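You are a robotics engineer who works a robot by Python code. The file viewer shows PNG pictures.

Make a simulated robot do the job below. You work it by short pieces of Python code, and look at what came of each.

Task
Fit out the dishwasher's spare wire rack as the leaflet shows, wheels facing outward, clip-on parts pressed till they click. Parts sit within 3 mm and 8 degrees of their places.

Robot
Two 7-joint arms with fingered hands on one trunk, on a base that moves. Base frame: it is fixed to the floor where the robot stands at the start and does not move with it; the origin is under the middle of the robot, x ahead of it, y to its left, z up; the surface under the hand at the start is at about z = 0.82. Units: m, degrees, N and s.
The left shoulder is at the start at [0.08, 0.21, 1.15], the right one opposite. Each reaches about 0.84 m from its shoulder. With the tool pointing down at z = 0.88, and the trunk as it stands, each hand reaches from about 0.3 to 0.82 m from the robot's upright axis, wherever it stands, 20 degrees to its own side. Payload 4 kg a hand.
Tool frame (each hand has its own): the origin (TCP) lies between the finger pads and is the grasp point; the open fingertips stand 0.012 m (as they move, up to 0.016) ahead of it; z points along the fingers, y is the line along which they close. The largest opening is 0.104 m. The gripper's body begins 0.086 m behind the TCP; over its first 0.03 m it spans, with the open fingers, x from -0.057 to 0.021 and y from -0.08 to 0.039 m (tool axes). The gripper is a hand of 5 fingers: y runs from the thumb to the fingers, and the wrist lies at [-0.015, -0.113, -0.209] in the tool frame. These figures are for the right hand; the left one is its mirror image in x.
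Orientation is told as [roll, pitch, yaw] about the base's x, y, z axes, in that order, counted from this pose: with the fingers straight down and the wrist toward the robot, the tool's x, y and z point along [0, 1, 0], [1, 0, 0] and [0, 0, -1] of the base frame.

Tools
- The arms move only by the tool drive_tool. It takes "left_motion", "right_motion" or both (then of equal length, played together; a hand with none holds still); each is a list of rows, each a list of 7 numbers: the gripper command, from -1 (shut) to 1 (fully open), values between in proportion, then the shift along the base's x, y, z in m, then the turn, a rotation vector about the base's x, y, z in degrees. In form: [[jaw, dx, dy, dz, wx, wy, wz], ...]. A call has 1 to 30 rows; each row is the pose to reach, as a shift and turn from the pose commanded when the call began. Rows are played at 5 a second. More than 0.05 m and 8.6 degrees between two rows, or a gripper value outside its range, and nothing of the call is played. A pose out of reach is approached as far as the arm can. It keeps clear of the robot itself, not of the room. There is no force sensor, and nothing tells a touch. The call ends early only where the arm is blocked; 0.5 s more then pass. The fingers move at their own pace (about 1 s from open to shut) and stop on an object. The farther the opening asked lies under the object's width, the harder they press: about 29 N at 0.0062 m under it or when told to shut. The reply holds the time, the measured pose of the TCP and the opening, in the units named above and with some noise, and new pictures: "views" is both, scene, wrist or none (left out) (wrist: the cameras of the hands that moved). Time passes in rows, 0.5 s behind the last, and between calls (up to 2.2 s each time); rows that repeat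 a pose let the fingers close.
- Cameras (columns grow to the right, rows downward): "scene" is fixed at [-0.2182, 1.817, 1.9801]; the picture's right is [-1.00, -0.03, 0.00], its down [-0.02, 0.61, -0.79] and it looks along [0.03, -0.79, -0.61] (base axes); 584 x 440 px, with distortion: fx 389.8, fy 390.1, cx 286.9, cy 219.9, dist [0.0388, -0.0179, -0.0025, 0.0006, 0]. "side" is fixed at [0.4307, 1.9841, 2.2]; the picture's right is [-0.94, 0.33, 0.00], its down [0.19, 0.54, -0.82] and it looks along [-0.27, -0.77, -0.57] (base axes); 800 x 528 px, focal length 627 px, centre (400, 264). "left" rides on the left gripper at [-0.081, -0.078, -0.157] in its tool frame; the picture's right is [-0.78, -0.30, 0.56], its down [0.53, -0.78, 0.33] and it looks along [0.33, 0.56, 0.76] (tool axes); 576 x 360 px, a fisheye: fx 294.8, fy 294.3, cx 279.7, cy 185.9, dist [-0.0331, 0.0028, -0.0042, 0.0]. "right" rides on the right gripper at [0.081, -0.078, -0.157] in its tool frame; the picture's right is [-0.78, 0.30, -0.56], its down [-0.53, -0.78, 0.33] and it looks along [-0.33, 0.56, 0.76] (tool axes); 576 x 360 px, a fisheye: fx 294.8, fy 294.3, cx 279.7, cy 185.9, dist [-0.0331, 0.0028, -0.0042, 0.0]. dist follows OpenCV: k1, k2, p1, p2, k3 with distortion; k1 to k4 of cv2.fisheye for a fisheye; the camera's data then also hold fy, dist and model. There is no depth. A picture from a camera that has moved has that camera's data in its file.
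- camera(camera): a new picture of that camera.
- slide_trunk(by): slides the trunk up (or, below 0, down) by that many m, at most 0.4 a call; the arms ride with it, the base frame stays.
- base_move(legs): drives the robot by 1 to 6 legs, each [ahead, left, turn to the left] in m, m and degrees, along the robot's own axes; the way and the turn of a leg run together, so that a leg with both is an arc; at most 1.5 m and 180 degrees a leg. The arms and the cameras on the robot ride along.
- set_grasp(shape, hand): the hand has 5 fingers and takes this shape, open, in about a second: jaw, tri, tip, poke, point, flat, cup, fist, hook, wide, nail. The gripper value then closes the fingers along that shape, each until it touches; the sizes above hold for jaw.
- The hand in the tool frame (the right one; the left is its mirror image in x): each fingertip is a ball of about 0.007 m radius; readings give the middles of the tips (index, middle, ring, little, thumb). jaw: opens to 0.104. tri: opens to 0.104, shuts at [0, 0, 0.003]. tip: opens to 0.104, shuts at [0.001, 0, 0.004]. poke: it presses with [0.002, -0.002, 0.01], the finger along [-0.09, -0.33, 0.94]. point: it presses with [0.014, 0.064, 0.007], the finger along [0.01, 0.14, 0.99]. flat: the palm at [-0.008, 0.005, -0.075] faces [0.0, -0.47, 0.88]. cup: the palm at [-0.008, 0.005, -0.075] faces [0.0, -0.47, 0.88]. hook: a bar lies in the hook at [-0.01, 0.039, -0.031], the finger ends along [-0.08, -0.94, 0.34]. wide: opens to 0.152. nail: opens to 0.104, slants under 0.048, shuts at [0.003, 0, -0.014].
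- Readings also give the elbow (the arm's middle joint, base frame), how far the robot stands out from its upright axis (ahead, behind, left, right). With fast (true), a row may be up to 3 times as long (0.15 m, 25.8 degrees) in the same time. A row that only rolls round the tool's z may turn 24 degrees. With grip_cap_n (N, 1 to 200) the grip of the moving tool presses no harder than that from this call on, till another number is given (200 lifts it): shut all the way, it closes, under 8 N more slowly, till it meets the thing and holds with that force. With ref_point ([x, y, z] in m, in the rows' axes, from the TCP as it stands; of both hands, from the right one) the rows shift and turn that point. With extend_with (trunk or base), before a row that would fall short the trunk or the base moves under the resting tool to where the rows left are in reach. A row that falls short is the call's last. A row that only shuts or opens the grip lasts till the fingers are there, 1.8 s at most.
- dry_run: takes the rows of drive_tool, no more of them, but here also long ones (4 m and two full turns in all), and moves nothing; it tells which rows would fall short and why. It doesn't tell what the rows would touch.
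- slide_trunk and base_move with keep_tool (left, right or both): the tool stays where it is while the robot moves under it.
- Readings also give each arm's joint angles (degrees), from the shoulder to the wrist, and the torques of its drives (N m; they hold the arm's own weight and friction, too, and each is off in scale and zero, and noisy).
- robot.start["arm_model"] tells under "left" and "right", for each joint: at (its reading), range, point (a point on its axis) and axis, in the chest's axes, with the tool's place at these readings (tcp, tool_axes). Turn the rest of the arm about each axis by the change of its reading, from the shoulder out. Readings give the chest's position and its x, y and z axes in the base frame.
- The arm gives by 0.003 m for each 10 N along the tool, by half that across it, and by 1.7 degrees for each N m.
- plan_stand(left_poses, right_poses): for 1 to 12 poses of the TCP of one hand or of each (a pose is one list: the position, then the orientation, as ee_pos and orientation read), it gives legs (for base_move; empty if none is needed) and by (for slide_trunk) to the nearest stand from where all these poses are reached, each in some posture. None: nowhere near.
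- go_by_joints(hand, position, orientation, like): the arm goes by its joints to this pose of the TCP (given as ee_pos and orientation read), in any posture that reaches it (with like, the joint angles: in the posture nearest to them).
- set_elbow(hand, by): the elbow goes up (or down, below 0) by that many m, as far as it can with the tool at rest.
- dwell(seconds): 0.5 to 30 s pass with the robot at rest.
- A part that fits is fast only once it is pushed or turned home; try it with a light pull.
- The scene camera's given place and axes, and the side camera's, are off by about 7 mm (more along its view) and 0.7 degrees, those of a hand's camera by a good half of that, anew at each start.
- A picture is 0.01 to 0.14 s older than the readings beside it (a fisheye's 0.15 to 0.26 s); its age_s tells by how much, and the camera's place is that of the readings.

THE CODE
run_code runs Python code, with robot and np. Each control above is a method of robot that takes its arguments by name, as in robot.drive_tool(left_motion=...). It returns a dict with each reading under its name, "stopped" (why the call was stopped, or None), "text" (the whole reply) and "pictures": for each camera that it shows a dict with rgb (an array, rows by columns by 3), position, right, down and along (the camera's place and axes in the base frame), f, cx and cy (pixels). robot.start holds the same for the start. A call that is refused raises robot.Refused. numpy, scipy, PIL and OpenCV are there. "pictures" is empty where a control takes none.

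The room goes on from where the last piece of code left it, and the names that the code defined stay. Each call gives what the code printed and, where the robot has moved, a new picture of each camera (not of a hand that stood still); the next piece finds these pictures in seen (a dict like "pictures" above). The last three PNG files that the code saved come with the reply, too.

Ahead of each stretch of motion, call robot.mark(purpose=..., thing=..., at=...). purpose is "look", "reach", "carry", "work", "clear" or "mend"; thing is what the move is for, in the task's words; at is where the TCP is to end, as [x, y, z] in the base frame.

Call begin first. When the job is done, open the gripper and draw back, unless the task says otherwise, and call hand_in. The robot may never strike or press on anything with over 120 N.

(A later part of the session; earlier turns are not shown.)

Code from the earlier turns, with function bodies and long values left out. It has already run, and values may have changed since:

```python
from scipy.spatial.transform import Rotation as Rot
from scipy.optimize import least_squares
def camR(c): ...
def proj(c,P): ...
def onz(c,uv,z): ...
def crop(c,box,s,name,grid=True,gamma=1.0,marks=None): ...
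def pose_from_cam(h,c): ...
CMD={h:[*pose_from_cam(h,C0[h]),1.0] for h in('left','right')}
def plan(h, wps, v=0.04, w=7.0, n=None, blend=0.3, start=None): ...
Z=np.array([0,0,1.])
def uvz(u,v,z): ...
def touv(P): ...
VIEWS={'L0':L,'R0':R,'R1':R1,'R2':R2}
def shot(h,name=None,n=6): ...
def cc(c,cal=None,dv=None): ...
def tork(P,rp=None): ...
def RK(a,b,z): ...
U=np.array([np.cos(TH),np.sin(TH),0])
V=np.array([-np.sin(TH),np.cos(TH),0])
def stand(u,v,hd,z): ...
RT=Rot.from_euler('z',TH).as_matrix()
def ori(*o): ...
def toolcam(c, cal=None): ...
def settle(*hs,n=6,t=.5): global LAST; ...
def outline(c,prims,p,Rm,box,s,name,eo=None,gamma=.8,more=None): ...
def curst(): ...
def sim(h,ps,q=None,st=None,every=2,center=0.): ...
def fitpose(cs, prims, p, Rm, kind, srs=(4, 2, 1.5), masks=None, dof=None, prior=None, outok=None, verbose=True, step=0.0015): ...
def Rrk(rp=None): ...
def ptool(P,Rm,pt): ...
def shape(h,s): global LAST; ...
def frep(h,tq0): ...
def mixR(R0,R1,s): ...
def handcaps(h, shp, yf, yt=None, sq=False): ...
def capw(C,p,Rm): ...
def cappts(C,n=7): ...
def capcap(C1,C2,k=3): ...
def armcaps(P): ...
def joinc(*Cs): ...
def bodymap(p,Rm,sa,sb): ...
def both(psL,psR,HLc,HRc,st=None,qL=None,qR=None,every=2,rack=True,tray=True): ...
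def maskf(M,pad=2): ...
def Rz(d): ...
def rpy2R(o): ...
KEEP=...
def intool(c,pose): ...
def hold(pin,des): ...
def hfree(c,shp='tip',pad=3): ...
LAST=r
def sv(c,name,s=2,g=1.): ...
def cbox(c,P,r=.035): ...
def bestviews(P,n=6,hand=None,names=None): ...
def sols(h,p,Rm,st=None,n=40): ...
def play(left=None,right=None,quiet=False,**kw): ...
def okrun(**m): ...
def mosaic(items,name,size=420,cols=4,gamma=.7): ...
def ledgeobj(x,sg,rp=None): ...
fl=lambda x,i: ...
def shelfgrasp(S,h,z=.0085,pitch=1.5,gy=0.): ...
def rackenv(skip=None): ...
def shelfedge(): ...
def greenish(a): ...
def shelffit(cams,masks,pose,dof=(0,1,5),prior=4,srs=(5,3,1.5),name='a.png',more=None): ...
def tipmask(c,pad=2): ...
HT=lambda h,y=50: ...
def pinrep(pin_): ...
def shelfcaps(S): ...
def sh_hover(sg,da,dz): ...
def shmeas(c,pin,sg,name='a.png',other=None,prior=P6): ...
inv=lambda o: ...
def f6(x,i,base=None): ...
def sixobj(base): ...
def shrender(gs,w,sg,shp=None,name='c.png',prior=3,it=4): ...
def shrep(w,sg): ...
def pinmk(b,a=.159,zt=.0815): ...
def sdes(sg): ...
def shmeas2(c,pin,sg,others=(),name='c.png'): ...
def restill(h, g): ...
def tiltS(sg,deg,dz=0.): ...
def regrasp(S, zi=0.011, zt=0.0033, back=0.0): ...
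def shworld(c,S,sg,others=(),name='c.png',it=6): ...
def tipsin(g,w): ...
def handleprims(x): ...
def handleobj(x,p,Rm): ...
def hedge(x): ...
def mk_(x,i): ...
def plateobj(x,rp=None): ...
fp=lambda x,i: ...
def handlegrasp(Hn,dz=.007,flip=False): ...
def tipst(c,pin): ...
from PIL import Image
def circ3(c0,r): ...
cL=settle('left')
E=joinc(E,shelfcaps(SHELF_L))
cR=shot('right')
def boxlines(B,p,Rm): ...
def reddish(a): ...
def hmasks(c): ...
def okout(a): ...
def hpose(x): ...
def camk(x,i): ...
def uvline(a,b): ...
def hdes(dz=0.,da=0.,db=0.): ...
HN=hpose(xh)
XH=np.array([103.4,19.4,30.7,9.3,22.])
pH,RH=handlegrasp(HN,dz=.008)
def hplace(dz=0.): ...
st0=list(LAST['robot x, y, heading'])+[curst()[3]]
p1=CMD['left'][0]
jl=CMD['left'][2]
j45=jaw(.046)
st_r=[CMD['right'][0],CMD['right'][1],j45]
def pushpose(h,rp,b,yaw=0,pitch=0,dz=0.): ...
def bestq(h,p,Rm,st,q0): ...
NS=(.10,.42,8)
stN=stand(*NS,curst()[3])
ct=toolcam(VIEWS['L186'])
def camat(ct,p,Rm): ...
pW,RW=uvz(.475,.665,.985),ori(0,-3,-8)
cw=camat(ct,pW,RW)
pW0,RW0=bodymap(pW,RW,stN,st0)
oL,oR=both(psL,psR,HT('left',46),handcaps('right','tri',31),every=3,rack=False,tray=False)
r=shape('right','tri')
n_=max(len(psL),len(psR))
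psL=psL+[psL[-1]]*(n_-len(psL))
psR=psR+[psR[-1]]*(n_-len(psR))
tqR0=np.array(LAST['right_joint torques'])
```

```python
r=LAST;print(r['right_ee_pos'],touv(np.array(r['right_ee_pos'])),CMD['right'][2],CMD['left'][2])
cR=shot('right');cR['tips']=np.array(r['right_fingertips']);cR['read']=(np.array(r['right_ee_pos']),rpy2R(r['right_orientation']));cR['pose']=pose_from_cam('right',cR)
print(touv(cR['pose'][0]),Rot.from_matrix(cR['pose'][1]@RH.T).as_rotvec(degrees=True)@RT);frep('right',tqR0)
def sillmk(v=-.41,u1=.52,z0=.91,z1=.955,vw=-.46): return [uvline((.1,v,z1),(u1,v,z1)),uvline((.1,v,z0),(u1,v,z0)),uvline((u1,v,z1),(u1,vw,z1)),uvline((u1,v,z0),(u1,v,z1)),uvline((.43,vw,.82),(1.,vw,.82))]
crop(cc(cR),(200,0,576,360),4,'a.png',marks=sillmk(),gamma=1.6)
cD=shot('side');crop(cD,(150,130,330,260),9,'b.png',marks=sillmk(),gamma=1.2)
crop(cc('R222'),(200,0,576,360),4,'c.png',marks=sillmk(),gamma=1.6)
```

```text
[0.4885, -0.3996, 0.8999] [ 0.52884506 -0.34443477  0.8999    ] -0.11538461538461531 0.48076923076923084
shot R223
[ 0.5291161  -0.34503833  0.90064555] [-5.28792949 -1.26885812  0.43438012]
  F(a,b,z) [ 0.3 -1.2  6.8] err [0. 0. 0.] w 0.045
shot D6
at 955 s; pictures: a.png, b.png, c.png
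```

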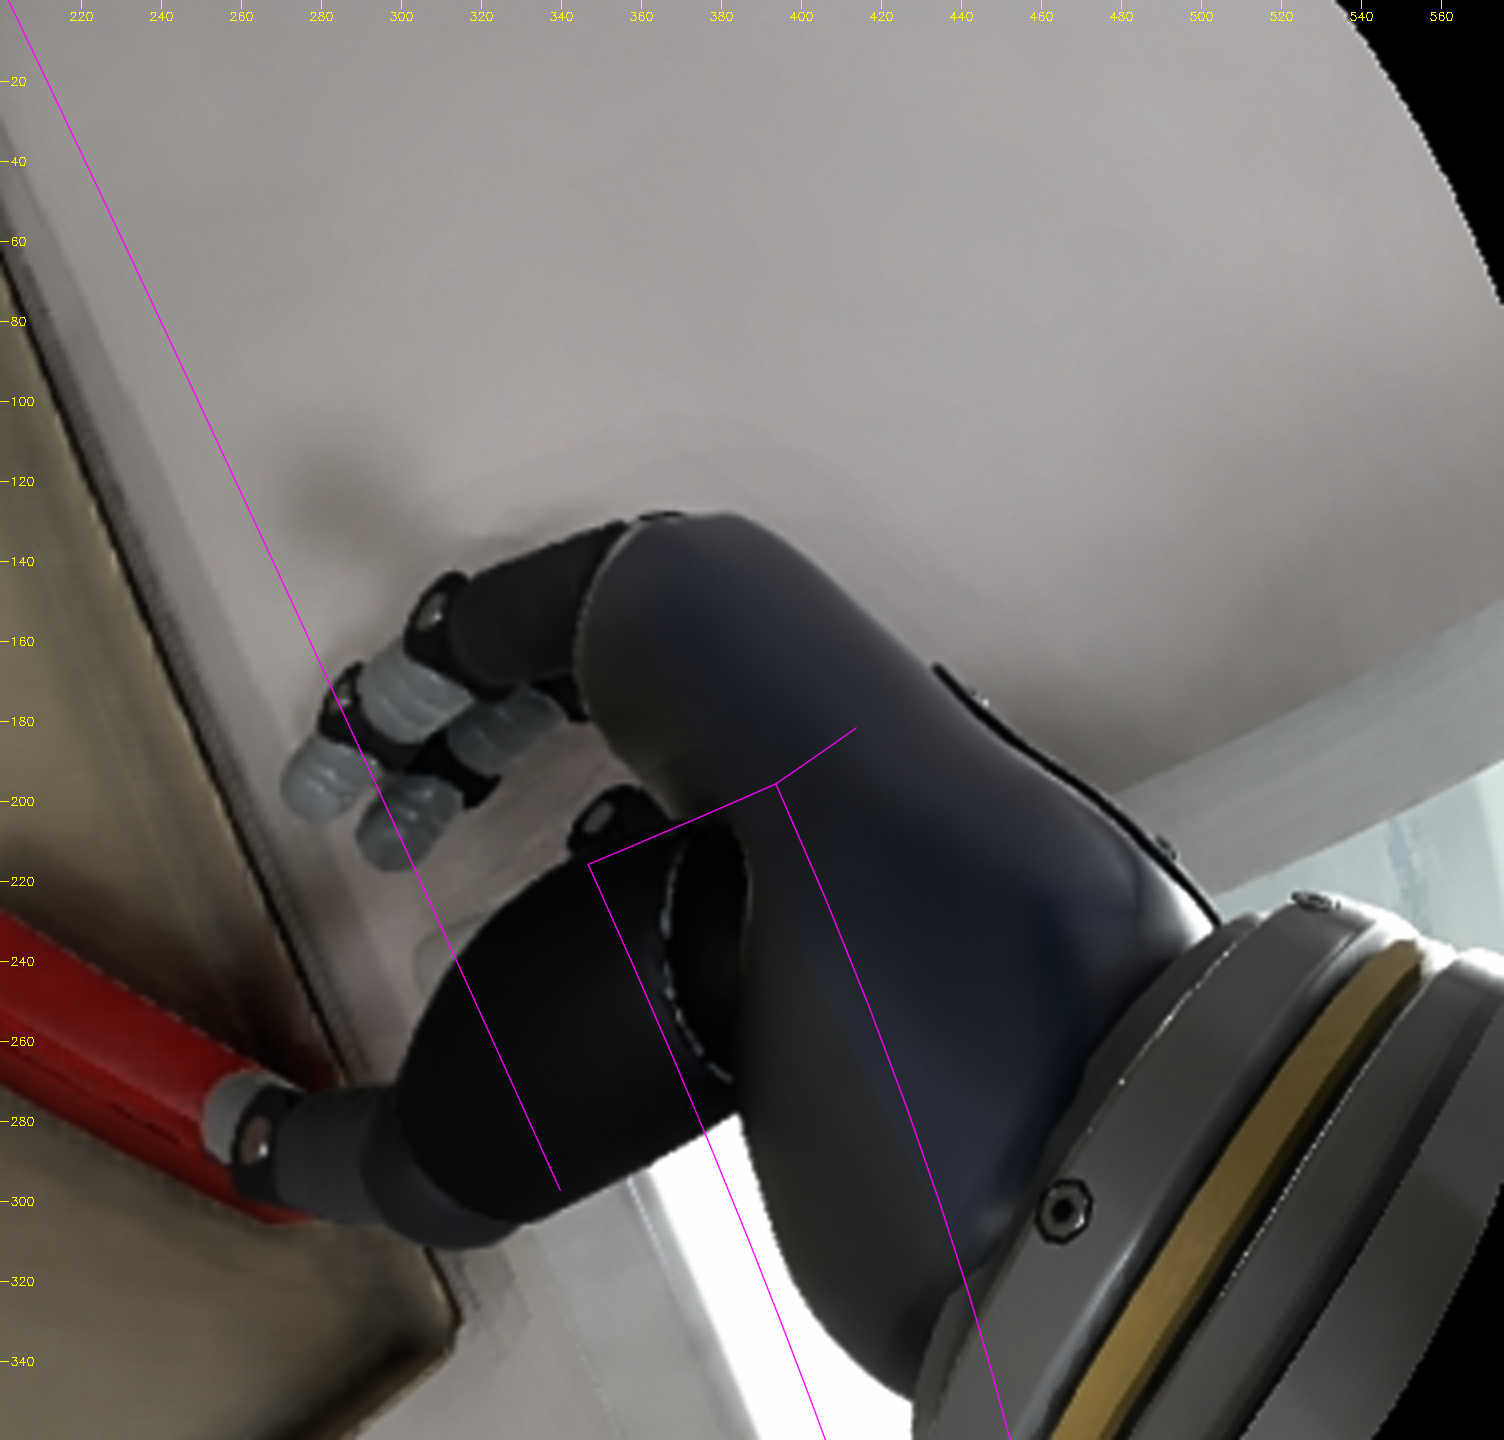

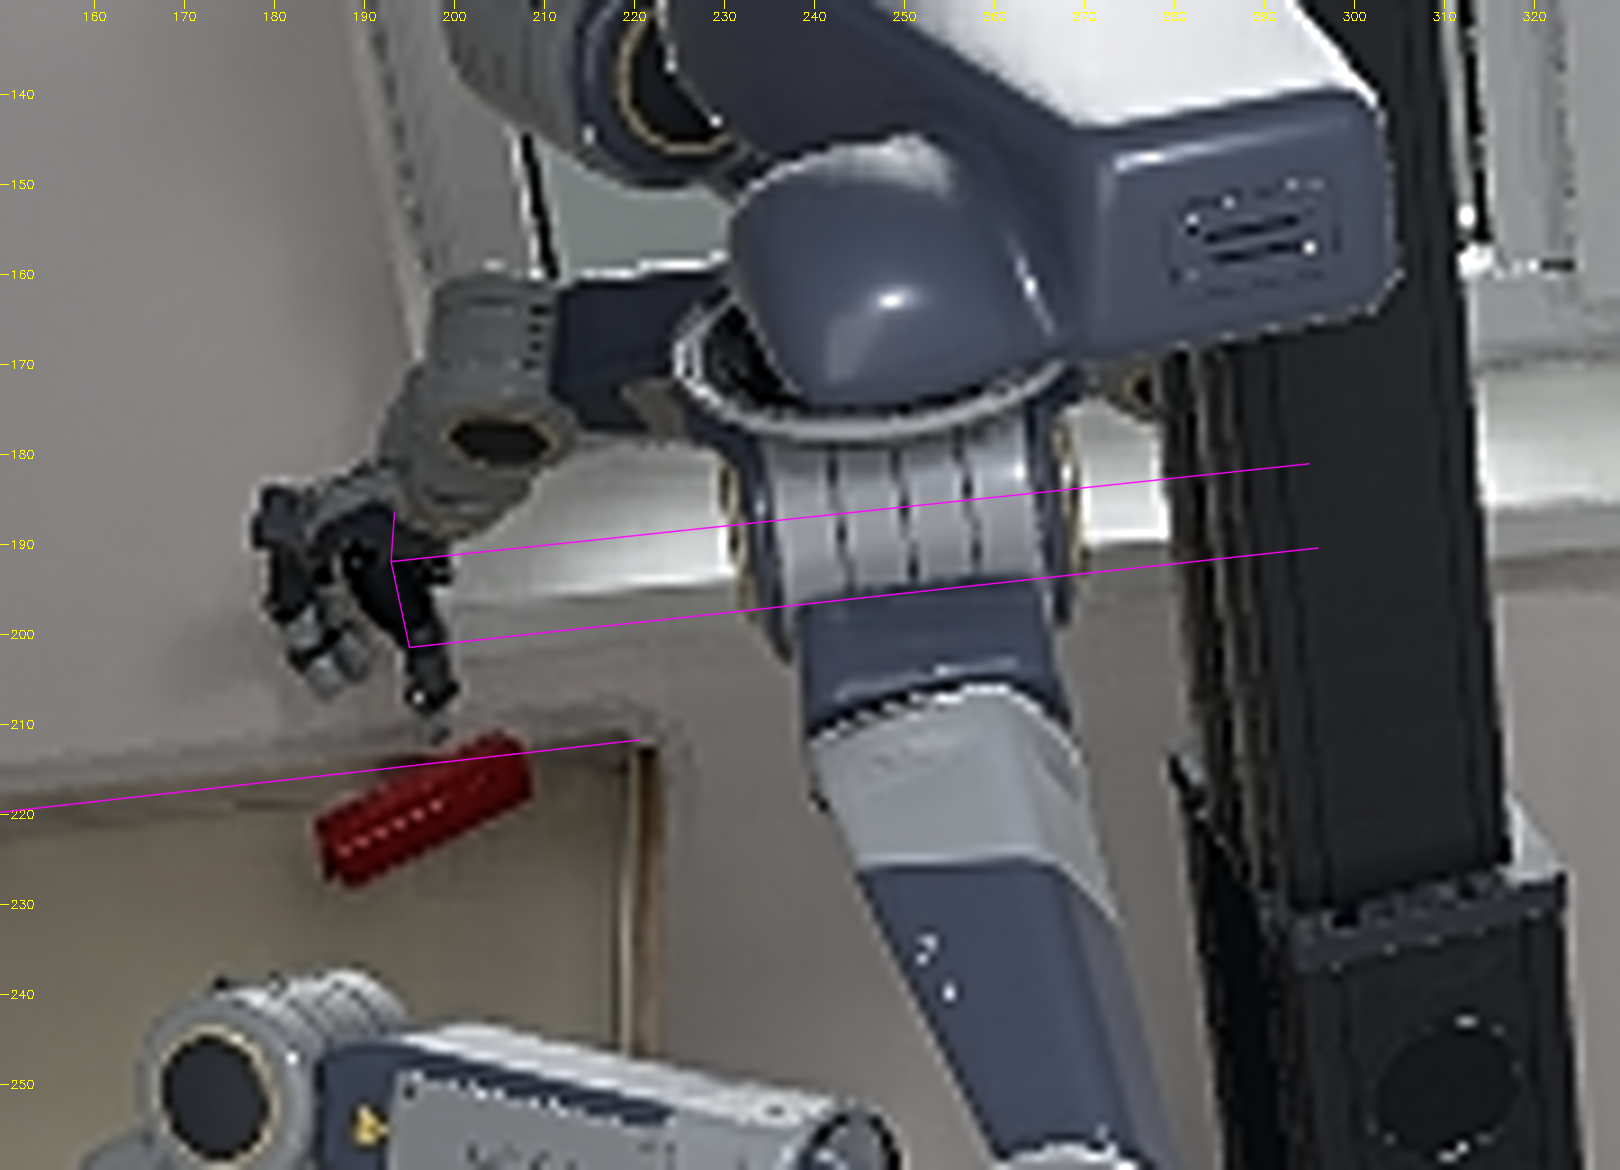

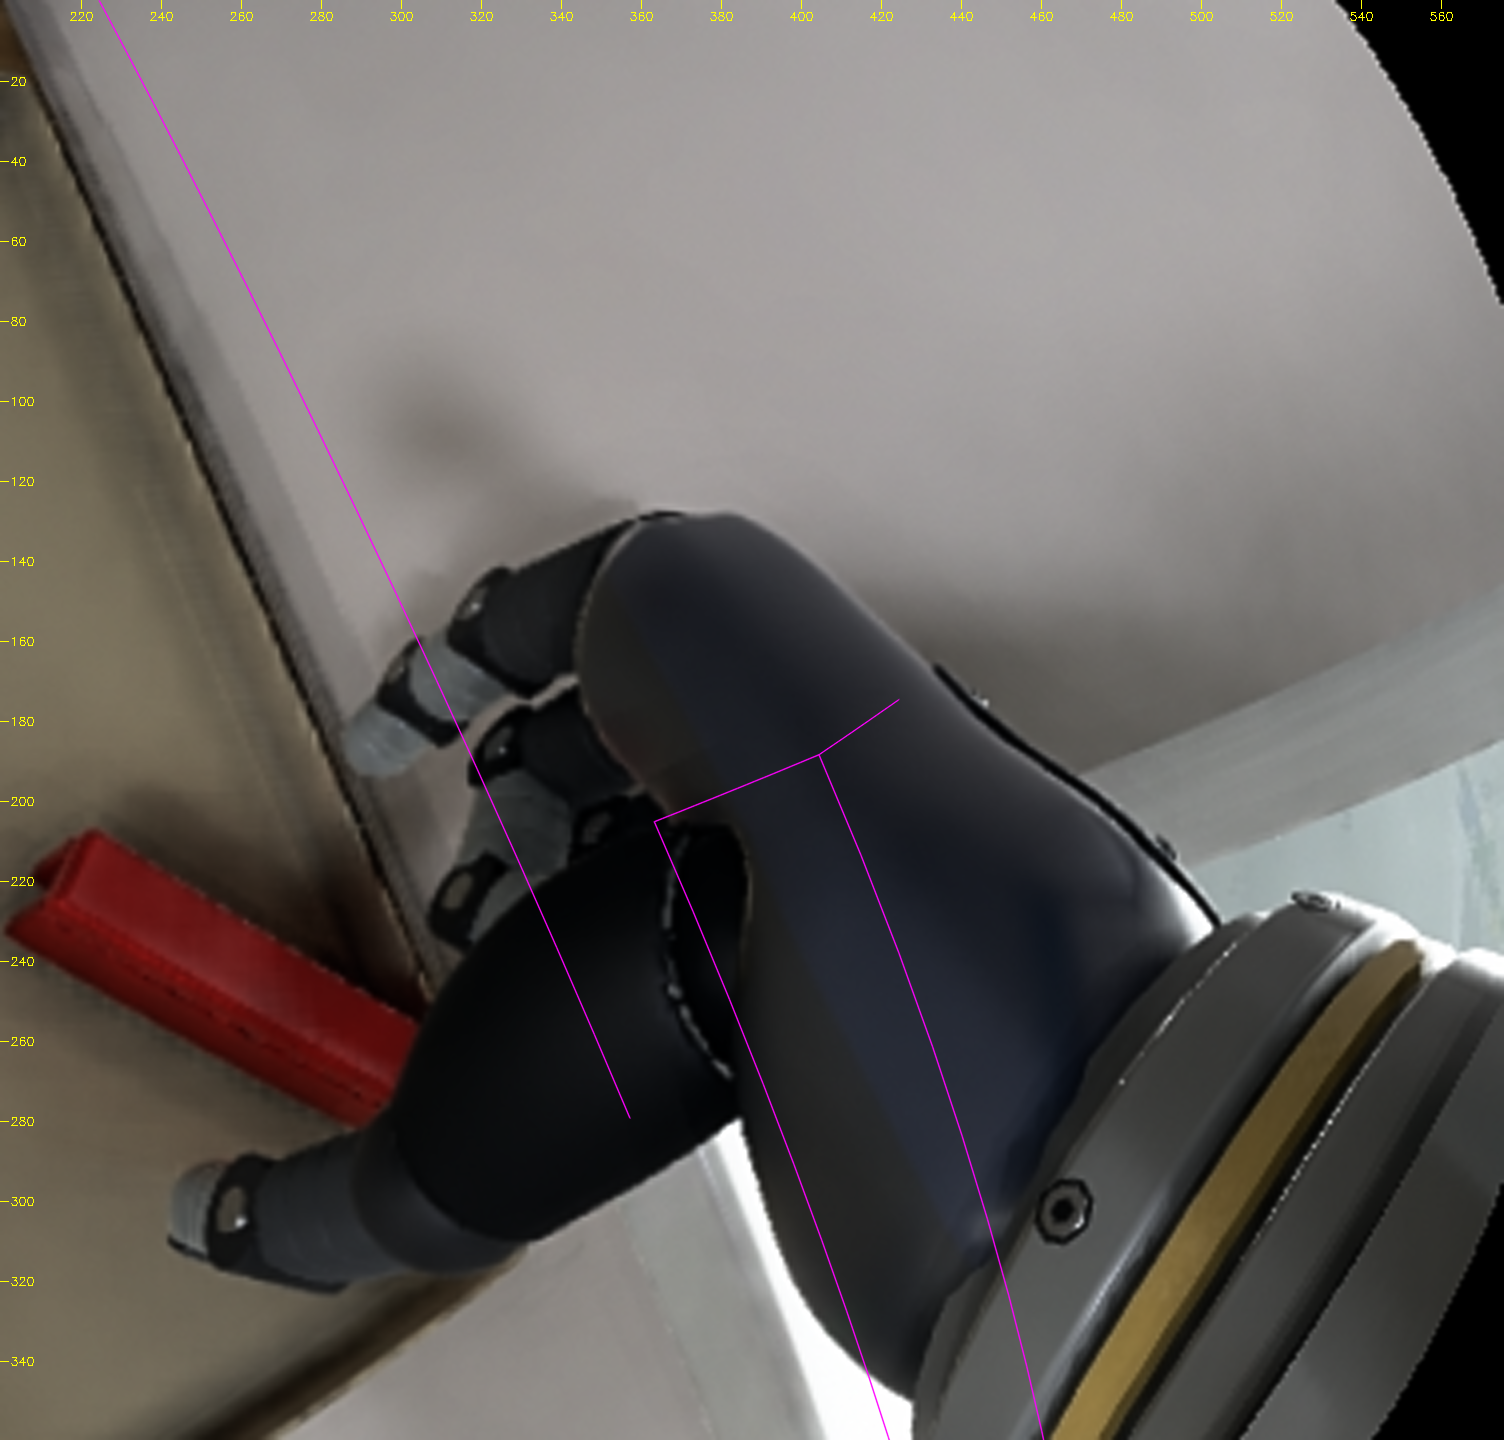

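```python
print([k for k in VIEWS if k[0] in 'DC'])
def vzline(c,px):
    # plane through the camera and a line parallel to u: direction in (v,z)
    P=onz(c,np.array(px,float),c['position'][2]-.1);o=touv(c['position']);d=touv(P)-o;return o[1:],d[1:]/np.linalg.norm(d[1:])
def vzfit(obs):
    A=[];b=[]
    for c,px in obs: o,d=vzline(c,px);n=np.array([-d[1],d[0]]);A.append(n);b.append(n@o)
    x=np.linalg.lstsq(np.array(A),np.array(b),rcond=None)[0];print(x.round(4),((np.array(A)@x-b)*1e3).round(1));return x
c3=cc('R223');c2=cc('R222')
vzfit([(c3,(361,292)),(c3,(389.5,359)),(c2,(378.5,285)),(c2,(406,359)),(cD,(215,195.5)),(cD,(275,189.8))])
vzfit([(c3,(334,306)),(c3,(356,359)),(c2,(355,298)),(c2,(382,359)),(cD,(215,200.5)),(cD,(275,195))])
S0=robot.start['pictures'];print(S0.keys())
crop(S0['side'],(150,130,330,260),8,'a.png',gamma=1.3)
crop(S0['scene'],(150,80,270,170),10,'b.png',gamma=1.3)
bv=bestviews(uvz(.53,-.39,.91),n=14);print(bv)
```

```text
['D0', 'C0', 'D1', 'D2', 'D3', 'D4', 'D5', 'C1', 'D6']
[-0.2925  0.9872] [-0.9 -0.7  0.8  0.6  1.7 -1.5]
[-0.3088  0.9557] [ 0.1 -0.9 -0.1  0.9  2.2 -2.2]
dict_keys(['scene', 'right', 'left', 'side'])
[(0.281, 'R157', [347.0, 343.0]), (0.281, 'R158', [347.0, 343.0]), (0.281, 'R159', [348.0, 343.0]), (0.281, 'R160', [347.0, 344.0]), (0.358, 'R163', [523.0, 210.0]), (0.358, 'R164', [505.0, 218.0]), (0.36, 'R162', [521.0, 211.0]), (0.361, 'R161', [507.0, 217.0]), (0.416, 'R0', [284.0, 316.0]), (0.46, 'R11', [506.0, 177.0]), (0.461, 'R12', [505.0, 175.0]), (0.461, 'R14', [504.0, 177.0]), (0.464, 'R16', [467.0, 148.0]), (0.465, 'R13', [489.0, 184.0])]
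at 955 s; pictures: a.png, b.png
```

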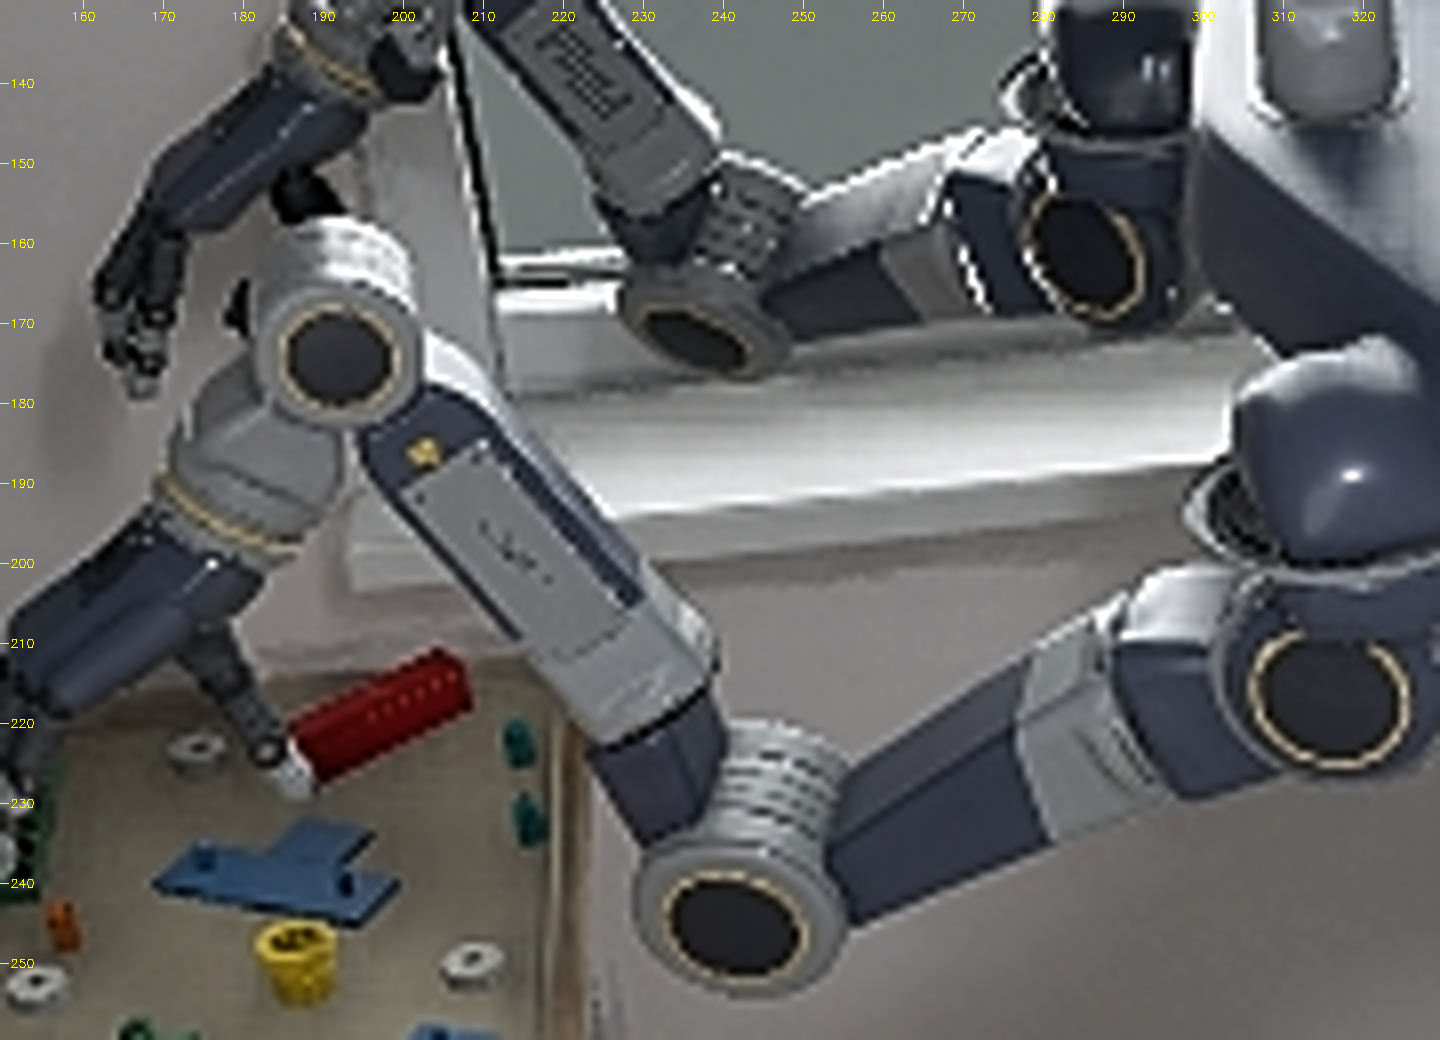

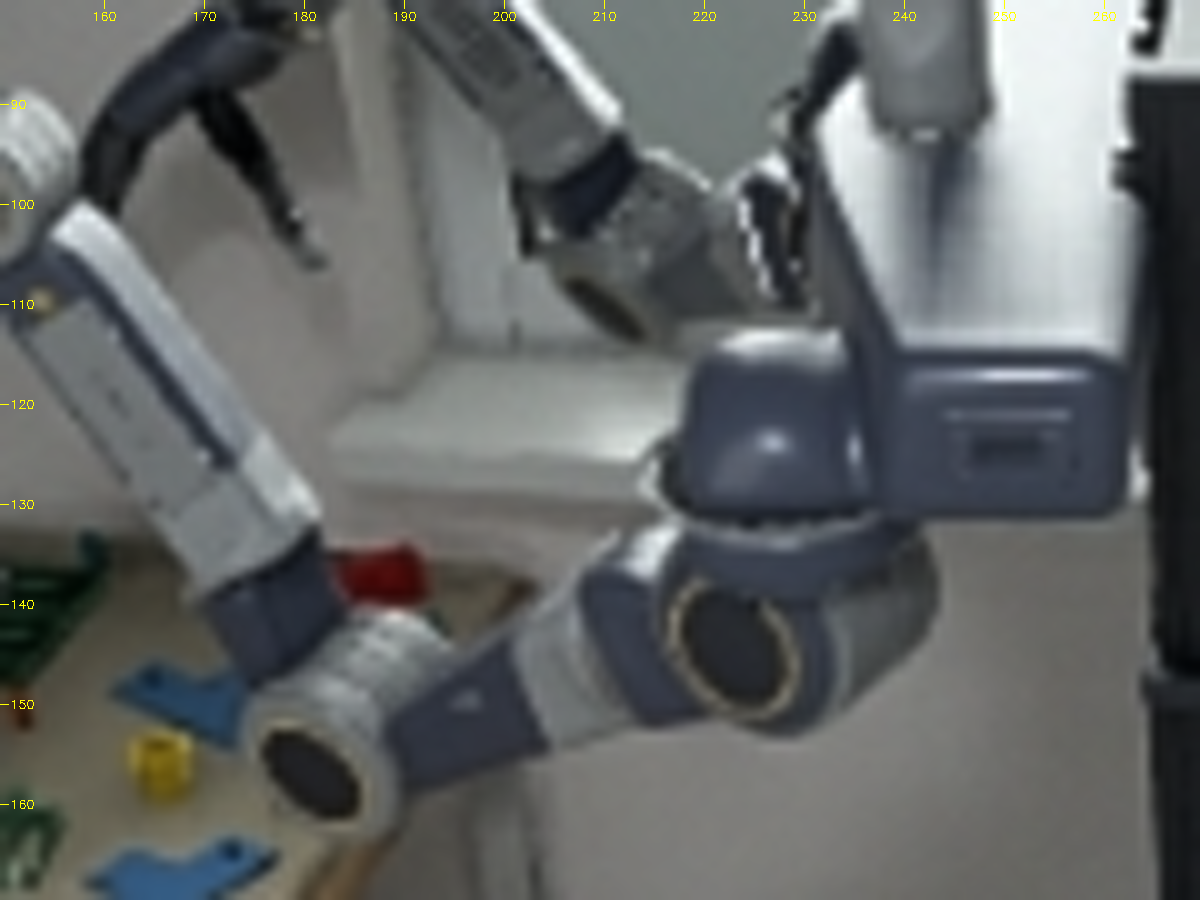

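```python
Q=uvz(.52,-.38,.92)
allv=[]
for k,v in VIEWS.items():
    if k[0] not in 'RL': continue
    c_=cc(v);d=Q-c_['position'];q=proj(c_,Q)
    if d@c_['along']<0 or not(20<q[0]<556 and 15<q[1]<350) or np.linalg.norm(d)>.7: continue
    if all(np.linalg.norm(c_['position']-x[2])>.05 for x in allv): allv.append((k,round(np.linalg.norm(d),2),c_['position'],q.round()))
print([(a,b,touv(c).round(2).tolist(),d.tolist()) for a,b,c,d in allv])
allv.sort(key=lambda x:x[1])
mosaic([(dict(cc(a),name=a),Q,.11,None) for a,b,c,d in allv[:20]],'a.png',size=380,cols=5,gamma=1.3)
```

```text
[('R0', np.float64(0.4), [0.43, -0.17, 1.25], [280.0, 320.0]), ('R8', np.float64(0.47), [0.47, 0.07, 1.02], [477.0, 160.0]), ('R32', np.float64(0.31), [0.54, -0.1, 1.04], [446.0, 271.0]), ('L51', np.float64(0.6), [0.49, 0.2, 1.08], [377.0, 179.0]), ('L52', np.float64(0.56), [0.49, 0.16, 1.04], [370.0, 169.0]), ('R84', np.float64(0.21), [0.62, -0.23, 1.03], [413.0, 317.0]), ('R92', np.float64(0.37), [0.53, -0.07, 1.13], [387.0, 248.0]), ('R157', np.float64(0.26), [0.44, -0.2, 1.1], [345.0, 348.0]), ('R161', np.float64(0.36), [0.85, -0.29, 1.04], [518.0, 224.0]), ('R196', np.float64(0.21), [0.36, -0.31, 1.04], [412.0, 334.0]), ('R221', np.float64(0.23), [0.54, -0.2, 1.06], [353.0, 212.0])]
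at 955 s; pictures: a.png
```

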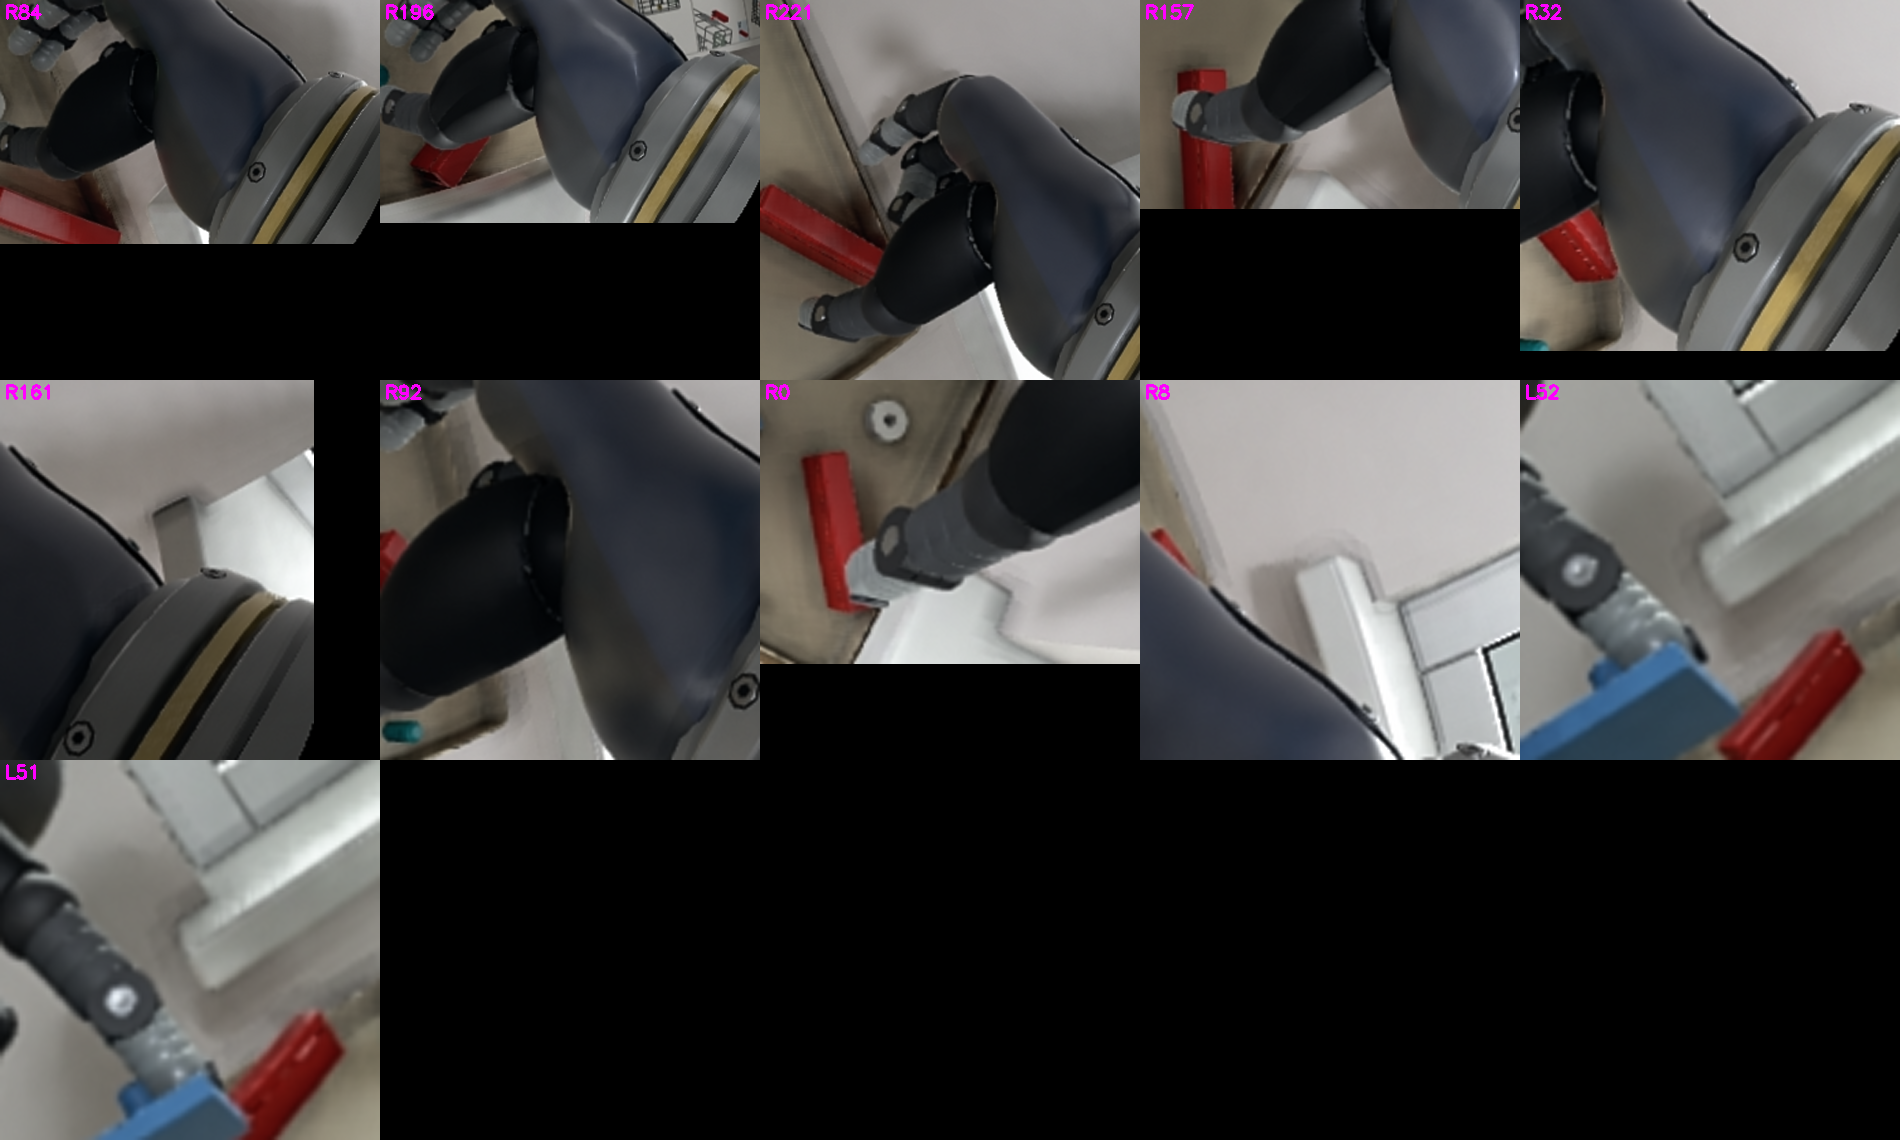

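```python
T=[]
for k,b in[('R161',(490,170,576,256)),('R8',(440,125,526,211)),('R0',(245,274,331,360)),('R157',(290,274,376,360)),('L51',(340,135,426,221)),('R196',(330,274,416,360))]:
    T.append(crop(cc(k),b,7,'a.png',gamma=1.3))
Image.fromarray(np.vstack([np.hstack(T[:3]),np.hstack(T[3:])])).save('a.png')
```

```text
at 955 s; pictures: a.png
```

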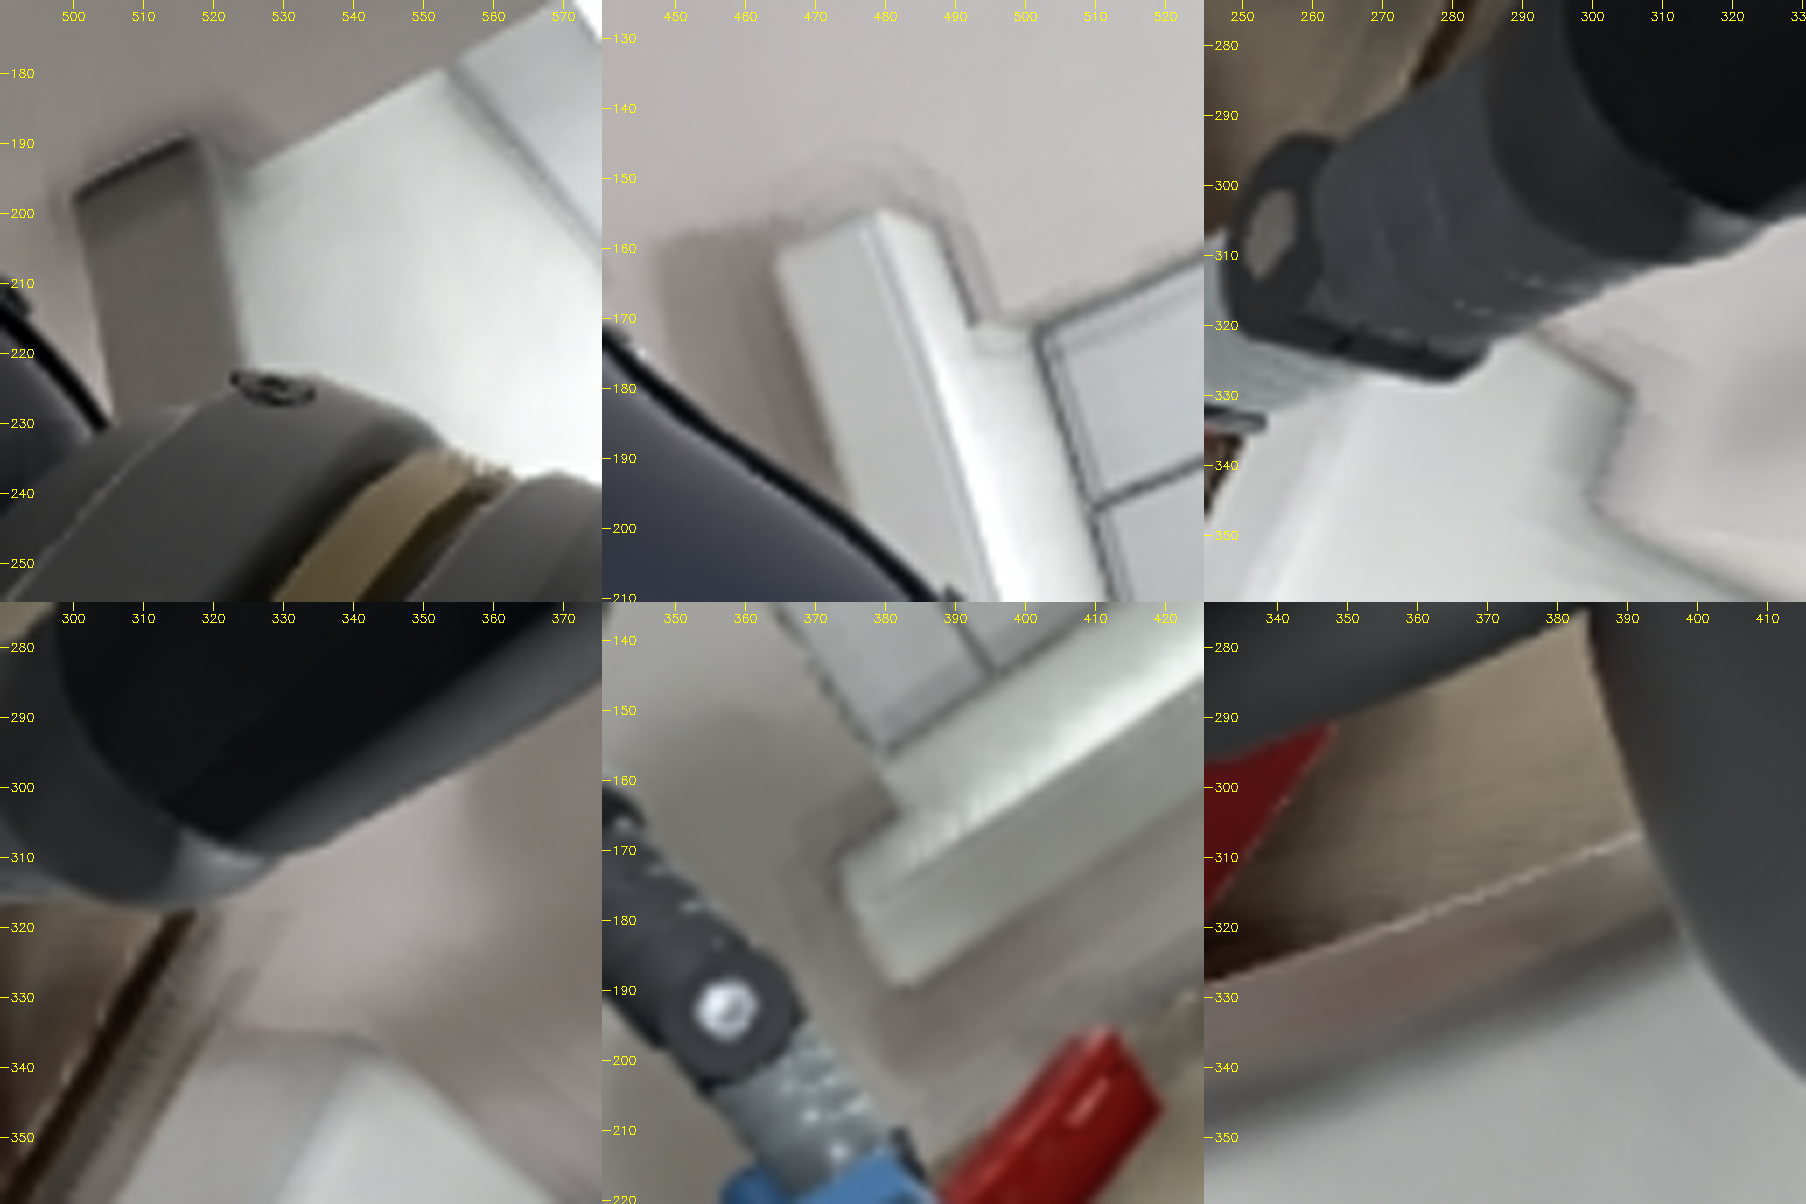

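```python
def trian(obs):
    f=lambda P:np.concatenate([proj(c,P)-np.array(px) for c,px in obs]);r=least_squares(f,uvz(.52,-.38,.92));print(touv(r.x).round(4),r.fun.round(1));return r.x
t1=trian([(cc('R8'),(479.5,154.5)),(cc('R157'),(343,337)),(cc('L51'),(377,177.5)),(cD,(192.8,198))])
t2=trian([(cc('R8'),(464.5,161.5)),(cc('R157'),(321,334.5)),(cc('L51'),(382.5,190)),(cD,(193.8,203.5))])
t3=trian([(cc('R8'),(488,158.5)),(cc('R0'),(305.5,330)),(cc('L51'),(373.5,171)),(cc('R161'),(517,189.5))])
C=capw(handcaps('right','tri',30),*cR['pose'])
for n,a,b,r_ in zip(*C):
    if n[:2] in('lt','rg','md','pa'): print(n,touv(a).round(3),touv(b).round(3),r_)
```

```text
[ 0.5218 -0.3616  0.9315] [ 0.6  0.8  0.1  0.3 -2.4 -0.2  0.4  4.6]
[ 0.523  -0.3615  0.9043] [ 0.2  0.   0.2  0.3 -1.3 -1.2  0.3  4.9]
[ 0.5204 -0.4188  0.9296] [-1.3 -0.7 -0.2  1.1 -0.5  0.2  0.7 -0.1]
md0 [ 0.542 -0.374  0.9  ] [ 0.544 -0.376  0.912] 0.007200000000000001
md1 [ 0.544 -0.376  0.912] [ 0.548 -0.38   0.934] 0.008
md2 [ 0.548 -0.38   0.934] [ 0.538 -0.367  0.977] 0.009000000000000001
rg0 [ 0.504 -0.351  0.956] [ 0.508 -0.357  0.94 ] 0.007200000000000001
rg1 [ 0.508 -0.357  0.94 ] [ 0.523 -0.379  0.939] 0.008199999999999999
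rg2 [ 0.523 -0.379  0.939] [ 0.522 -0.376  0.981] 0.009000000000000001
lt0 [ 0.495 -0.356  0.963] [ 0.497 -0.364  0.95 ] 0.007
lt1 [ 0.497 -0.364  0.95 ] [ 0.508 -0.382  0.949] 0.0075
lt2 [ 0.508 -0.382  0.949] [ 0.504 -0.383  0.986] 0.0085
palm [ 0.553 -0.351  0.978] [ 0.502 -0.302  1.022] 0.0135
palm [ 0.538 -0.367  0.977] [ 0.492 -0.31   1.022] 0.0135
palm [ 0.522 -0.376  0.981] [ 0.483 -0.318  1.023] 0.0135
palm [ 0.506 -0.382  0.986] [ 0.476 -0.324  1.023] 0.0135
at 955 s; pictures: none, as the robot has not moved
```

```python
def envclear(C,rack=True,tray=True,all_=False):
    P,r,ix=cappts(C,7);T=touv(P);out={}
    def bx(T,lo,hi): return np.linalg.norm(np.maximum(np.maximum(np.array(lo)-T,T-np.array(hi)),0),axis=1)-r
    out['table']=bx(T,(.43,-.47,.78),(1.1,.62,.82)).min()+.02;out['wall']=(1.027-T[:,0]-r).min();out['rwall']=(T[:,1]+.417-r).min();out['shelf']=bx(T,(.68,-.5,1.25),(1.1,.7,1.6)).min()
    s_=bx(T,(-.5,-.5,.903),(.523,-.360,.932));out['sill '+C[0][ix[s_.argmin()]]]=s_.min()
    if tray: out['tray']=bx(T,(.436,-.39,.8),(.81,.10,.89)).min()
    if rack: out['rack']=bx(tork(P),(-.2,-.222,-.01),(.2,.222,.115)).min()
    out['leaf']=np.where((T[:,1]<.075+r)&(T[:,1]>-.335-r),((.83+(T[:,2]-.82)*.6)-T[:,0])*.857-r,9).min()
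    if all_: return {k:round(v*1e3) for k,v in out.items() if v<.05}
    k=min(out,key=out.get);return round(out[k]*1e3),k
try: KEEP['envclear']=envclear
except Exception as e: print(e)
def handlegrasp2(Hn,roll,gx,dz=.011):
    # wrist leaning toward the handle's +x end by roll
    Rm=Hn[1]@Rot.from_euler('y',roll,degrees=True).as_matrix()@Rz(-90)@rpy2R([0,0,0]);return ptool(Hn[0]+Hn[1]@[gx,0,XH[2]*1e-3-dz],Rm,np.array([0,0,.0035])),Rm
print('now',envclear(capw(handcaps('right','tri',30),*cR['pose']),False,False,True))
for roll in(15,25,30,35,40):
    for gx in(0,.01,.02):
        p,Rm=handlegrasp2(HN,roll,gx);Hc=handcaps('right','tri',29)
        q,m,P=bestq('right',p,Rm,curst(),LAST['right_joint angles'])
        print(roll,gx,[envclear(capw(Hc,p-Rm[:,2]*d,Rm),False,False,True) for d in(0,.04)],round(m),q.round(),touv(P[5]).round(2))
```

```text
now {'rwall': 22, 'sill rg2': -2}
15 0 [{'table': 34, 'rwall': 35, 'sill lt2': -8}, {'rwall': 42, 'sill rg1': -1}] 35 [-12. -31.  46. 104. -12. -59.  36.] [ 0.48 -0.23  1.05]
15 0.01 [{'table': 34, 'rwall': 42, 'sill lt2': -8}, {'rwall': 48, 'sill lt2': 1}] 36 [-14. -30.  46. 104. -13. -61.  38.] [ 0.49 -0.22  1.05]
15 0.02 [{'table': 34, 'rwall': 48, 'sill lt2': -3}, {'sill lt2': 9}] 37 [-15. -29.  46. 104. -14. -62.  39.] [ 0.5  -0.21  1.05]
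25 0 [{'table': 32, 'rwall': 40, 'sill lt2': -8}, {'sill lt2': 7}] 39 [-18. -27.  45. 102. -24. -68.  39.] [ 0.51 -0.2   1.04]
25 0.01 [{'table': 32, 'rwall': 47, 'sill lt2': -3}, {'sill lt2': 16}] 40 [-19. -26.  45. 102. -24. -69.  40.] [ 0.52 -0.2   1.04]
25 0.02 [{'table': 32, 'sill lt2': 7}, {'sill lt2': 25}] 41 [-20. -25.  45. 101. -25. -70.  40.] [ 0.52 -0.19  1.04]
30 0 [{'table': 32, 'rwall': 42, 'sill lt2': -7}, {'sill lt2': 14}] 41 [-20. -25.  45. 100. -29. -72.  39.] [ 0.52 -0.19  1.04]
30 0.01 [{'table': 32, 'rwall': 49, 'sill lt2': 2}, {'sill lt2': 23}] 42 [-21. -24.  45. 100. -30. -73.  40.] [ 0.53 -0.19  1.04]
30 0.02 [{'table': 32, 'sill lt2': 12}, {'sill lt2': 33}] 41 [-22. -23.  45.  99. -30. -74.  40.] [ 0.54 -0.18  1.04]
35 0 [{'table': 31, 'rwall': 43, 'sill lt2': -2}, {'sill lt2': 22}] 40 [-22. -23.  44.  98. -34. -75.  39.] [ 0.53 -0.18  1.03]
35 0.01 [{'table': 31, 'rwall': 50, 'sill lt2': 8}, {'sill lt2': 31}] 39 [-23. -21.  44.  97. -35. -76.  39.] [ 0.54 -0.18  1.03]
35 0.02 [{'table': 31, 'sill lt2': 18}, {'sill lt2': 41}] 38 [-24. -20.  45.  97. -36. -77.  39.] [ 0.55 -0.17  1.03]
40 0 [{'table': 30, 'rwall': 44, 'sill lt2': 3}, {'sill lt2': 29}] 37 [-23. -20.  44.  95. -39. -78.  38.] [ 0.55 -0.17  1.02]
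40 0.01 [{'table': 30, 'sill lt2': 13}, {'sill lt2': 39}] 36 [-24. -19.  44.  94. -40. -79.  38.] [ 0.55 -0.17  1.02]
40 0.02 [{'table': 30, 'sill lt2': 23}, {'sill lt2': 49}] 35 [-26. -17.  45.  94. -41. -80.  38.] [ 0.56 -0.16  1.02]
at 955 s; pictures: none, as the robot has not moved
```

```python
pH,RH=handlegrasp2(HN,36,.015,dz=.012);pinH=intool({'pose':(pH,RH)},HN) if False else (RH.T@(HN[0]-pH),RH.T@HN[1])
p0,R0=CMD['right'][:2];jr=CMD['right'][2]
pre=pH-RH[:,2]*.04
psR=plan('right',[(p0+Z*.01+V*.008+U*.004,mixR(R0,RH,.08),jr,.006),(pre+Z*.012,RH,jr,.02),(pre+RH[:,2]*.012,RH,jr,.012)],w=6)
o=sim('right',psR,every=0,center=.05)
for q,P,p_,Rm in o: print(touv(p_).round(3),q.round(),envclear(joinc(capw(handcaps('right','tri',30),p_,Rm),armcaps(P)),False,False,True))
print('grasp',envclear(capw(handcaps('right','tri',30),pH,RH),False,False,True))
def hdes(dz=0.,da=0.,db=0.): return RK(da,.2166+db,.1069-XH[4]*1e-3+dz),Rrk()@Rz(180)
pP,RPl=hold(pinH,hdes());print(touv(pP),Rrk().T@RPl[:,1])
print(sols('right',pP,RPl,stN,n=20)[:3]);print(okrun(right=psR))
```

```text
[ 0.529 -0.344  0.901] [-13. -42.  52. 113.   5. -51.  39.] {'rwall': 24, 'sill rg2': -2}
[ 0.531 -0.341  0.904] [ -8. -38.  51. 114.   4. -53.  32.] {'rwall': 27, 'sill rg2': 2}
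[ 0.532 -0.338  0.908] [ -5. -34.  50. 115.   2. -56.  29.] {'rwall': 31, 'sill rg2': 7}
[ 0.535 -0.334  0.908] [ -3. -30.  47. 115.  -4. -60.  27.] {'rwall': 38, 'sill rg1': 9}
[ 0.539 -0.33   0.904] [ -3. -26.  43. 114. -13. -65.  27.] {'rwall': 46, 'sill rg1': 12}
[ 0.542 -0.326  0.901] [ -3. -22.  40. 113. -21. -69.  27.] {'sill rg2': 18}
[ 0.546 -0.321  0.897] [ -3. -19.  37. 110. -29. -73.  27.] {'sill lt2': 25}
[ 0.55  -0.317  0.893] [ -4. -15.  34. 107. -36. -77.  27.] {'sill lt2': 33}
[ 0.552 -0.314  0.889] [ -4. -12.  31. 103. -41. -79.  27.] {'sill lt2': 39}
[ 0.551 -0.316  0.879] [ -2. -12.  30. 101. -42. -78.  28.] {'sill lt2': 34}
[ 0.549 -0.317  0.871] [ -1. -13.  29. 100. -43. -76.  29.] {'sill lt2': 31}
[ 0.548 -0.318  0.868] [  1. -13.  28. 100. -43. -76.  29.] {'sill lt2': 30}
grasp {'table': 30, 'sill lt2': 14}
[0.63702873 0.56389293 0.93523156] [-0.  1. -0.]
[(69, array([ 12.,  37., -66.,  78.,  23., -45., -37.]), array([0.38, 0.19, 1.07])), (64, array([-11.,  24., -24.,  78.,  17., -51., -59.]), array([0.31, 0.25, 1.04])), (61, array([-41.,  24.,  18.,  78.,  11., -54., -73.]), array([0.27, 0.31, 1.04]))]
True
at 955 s; pictures: scene, side
```

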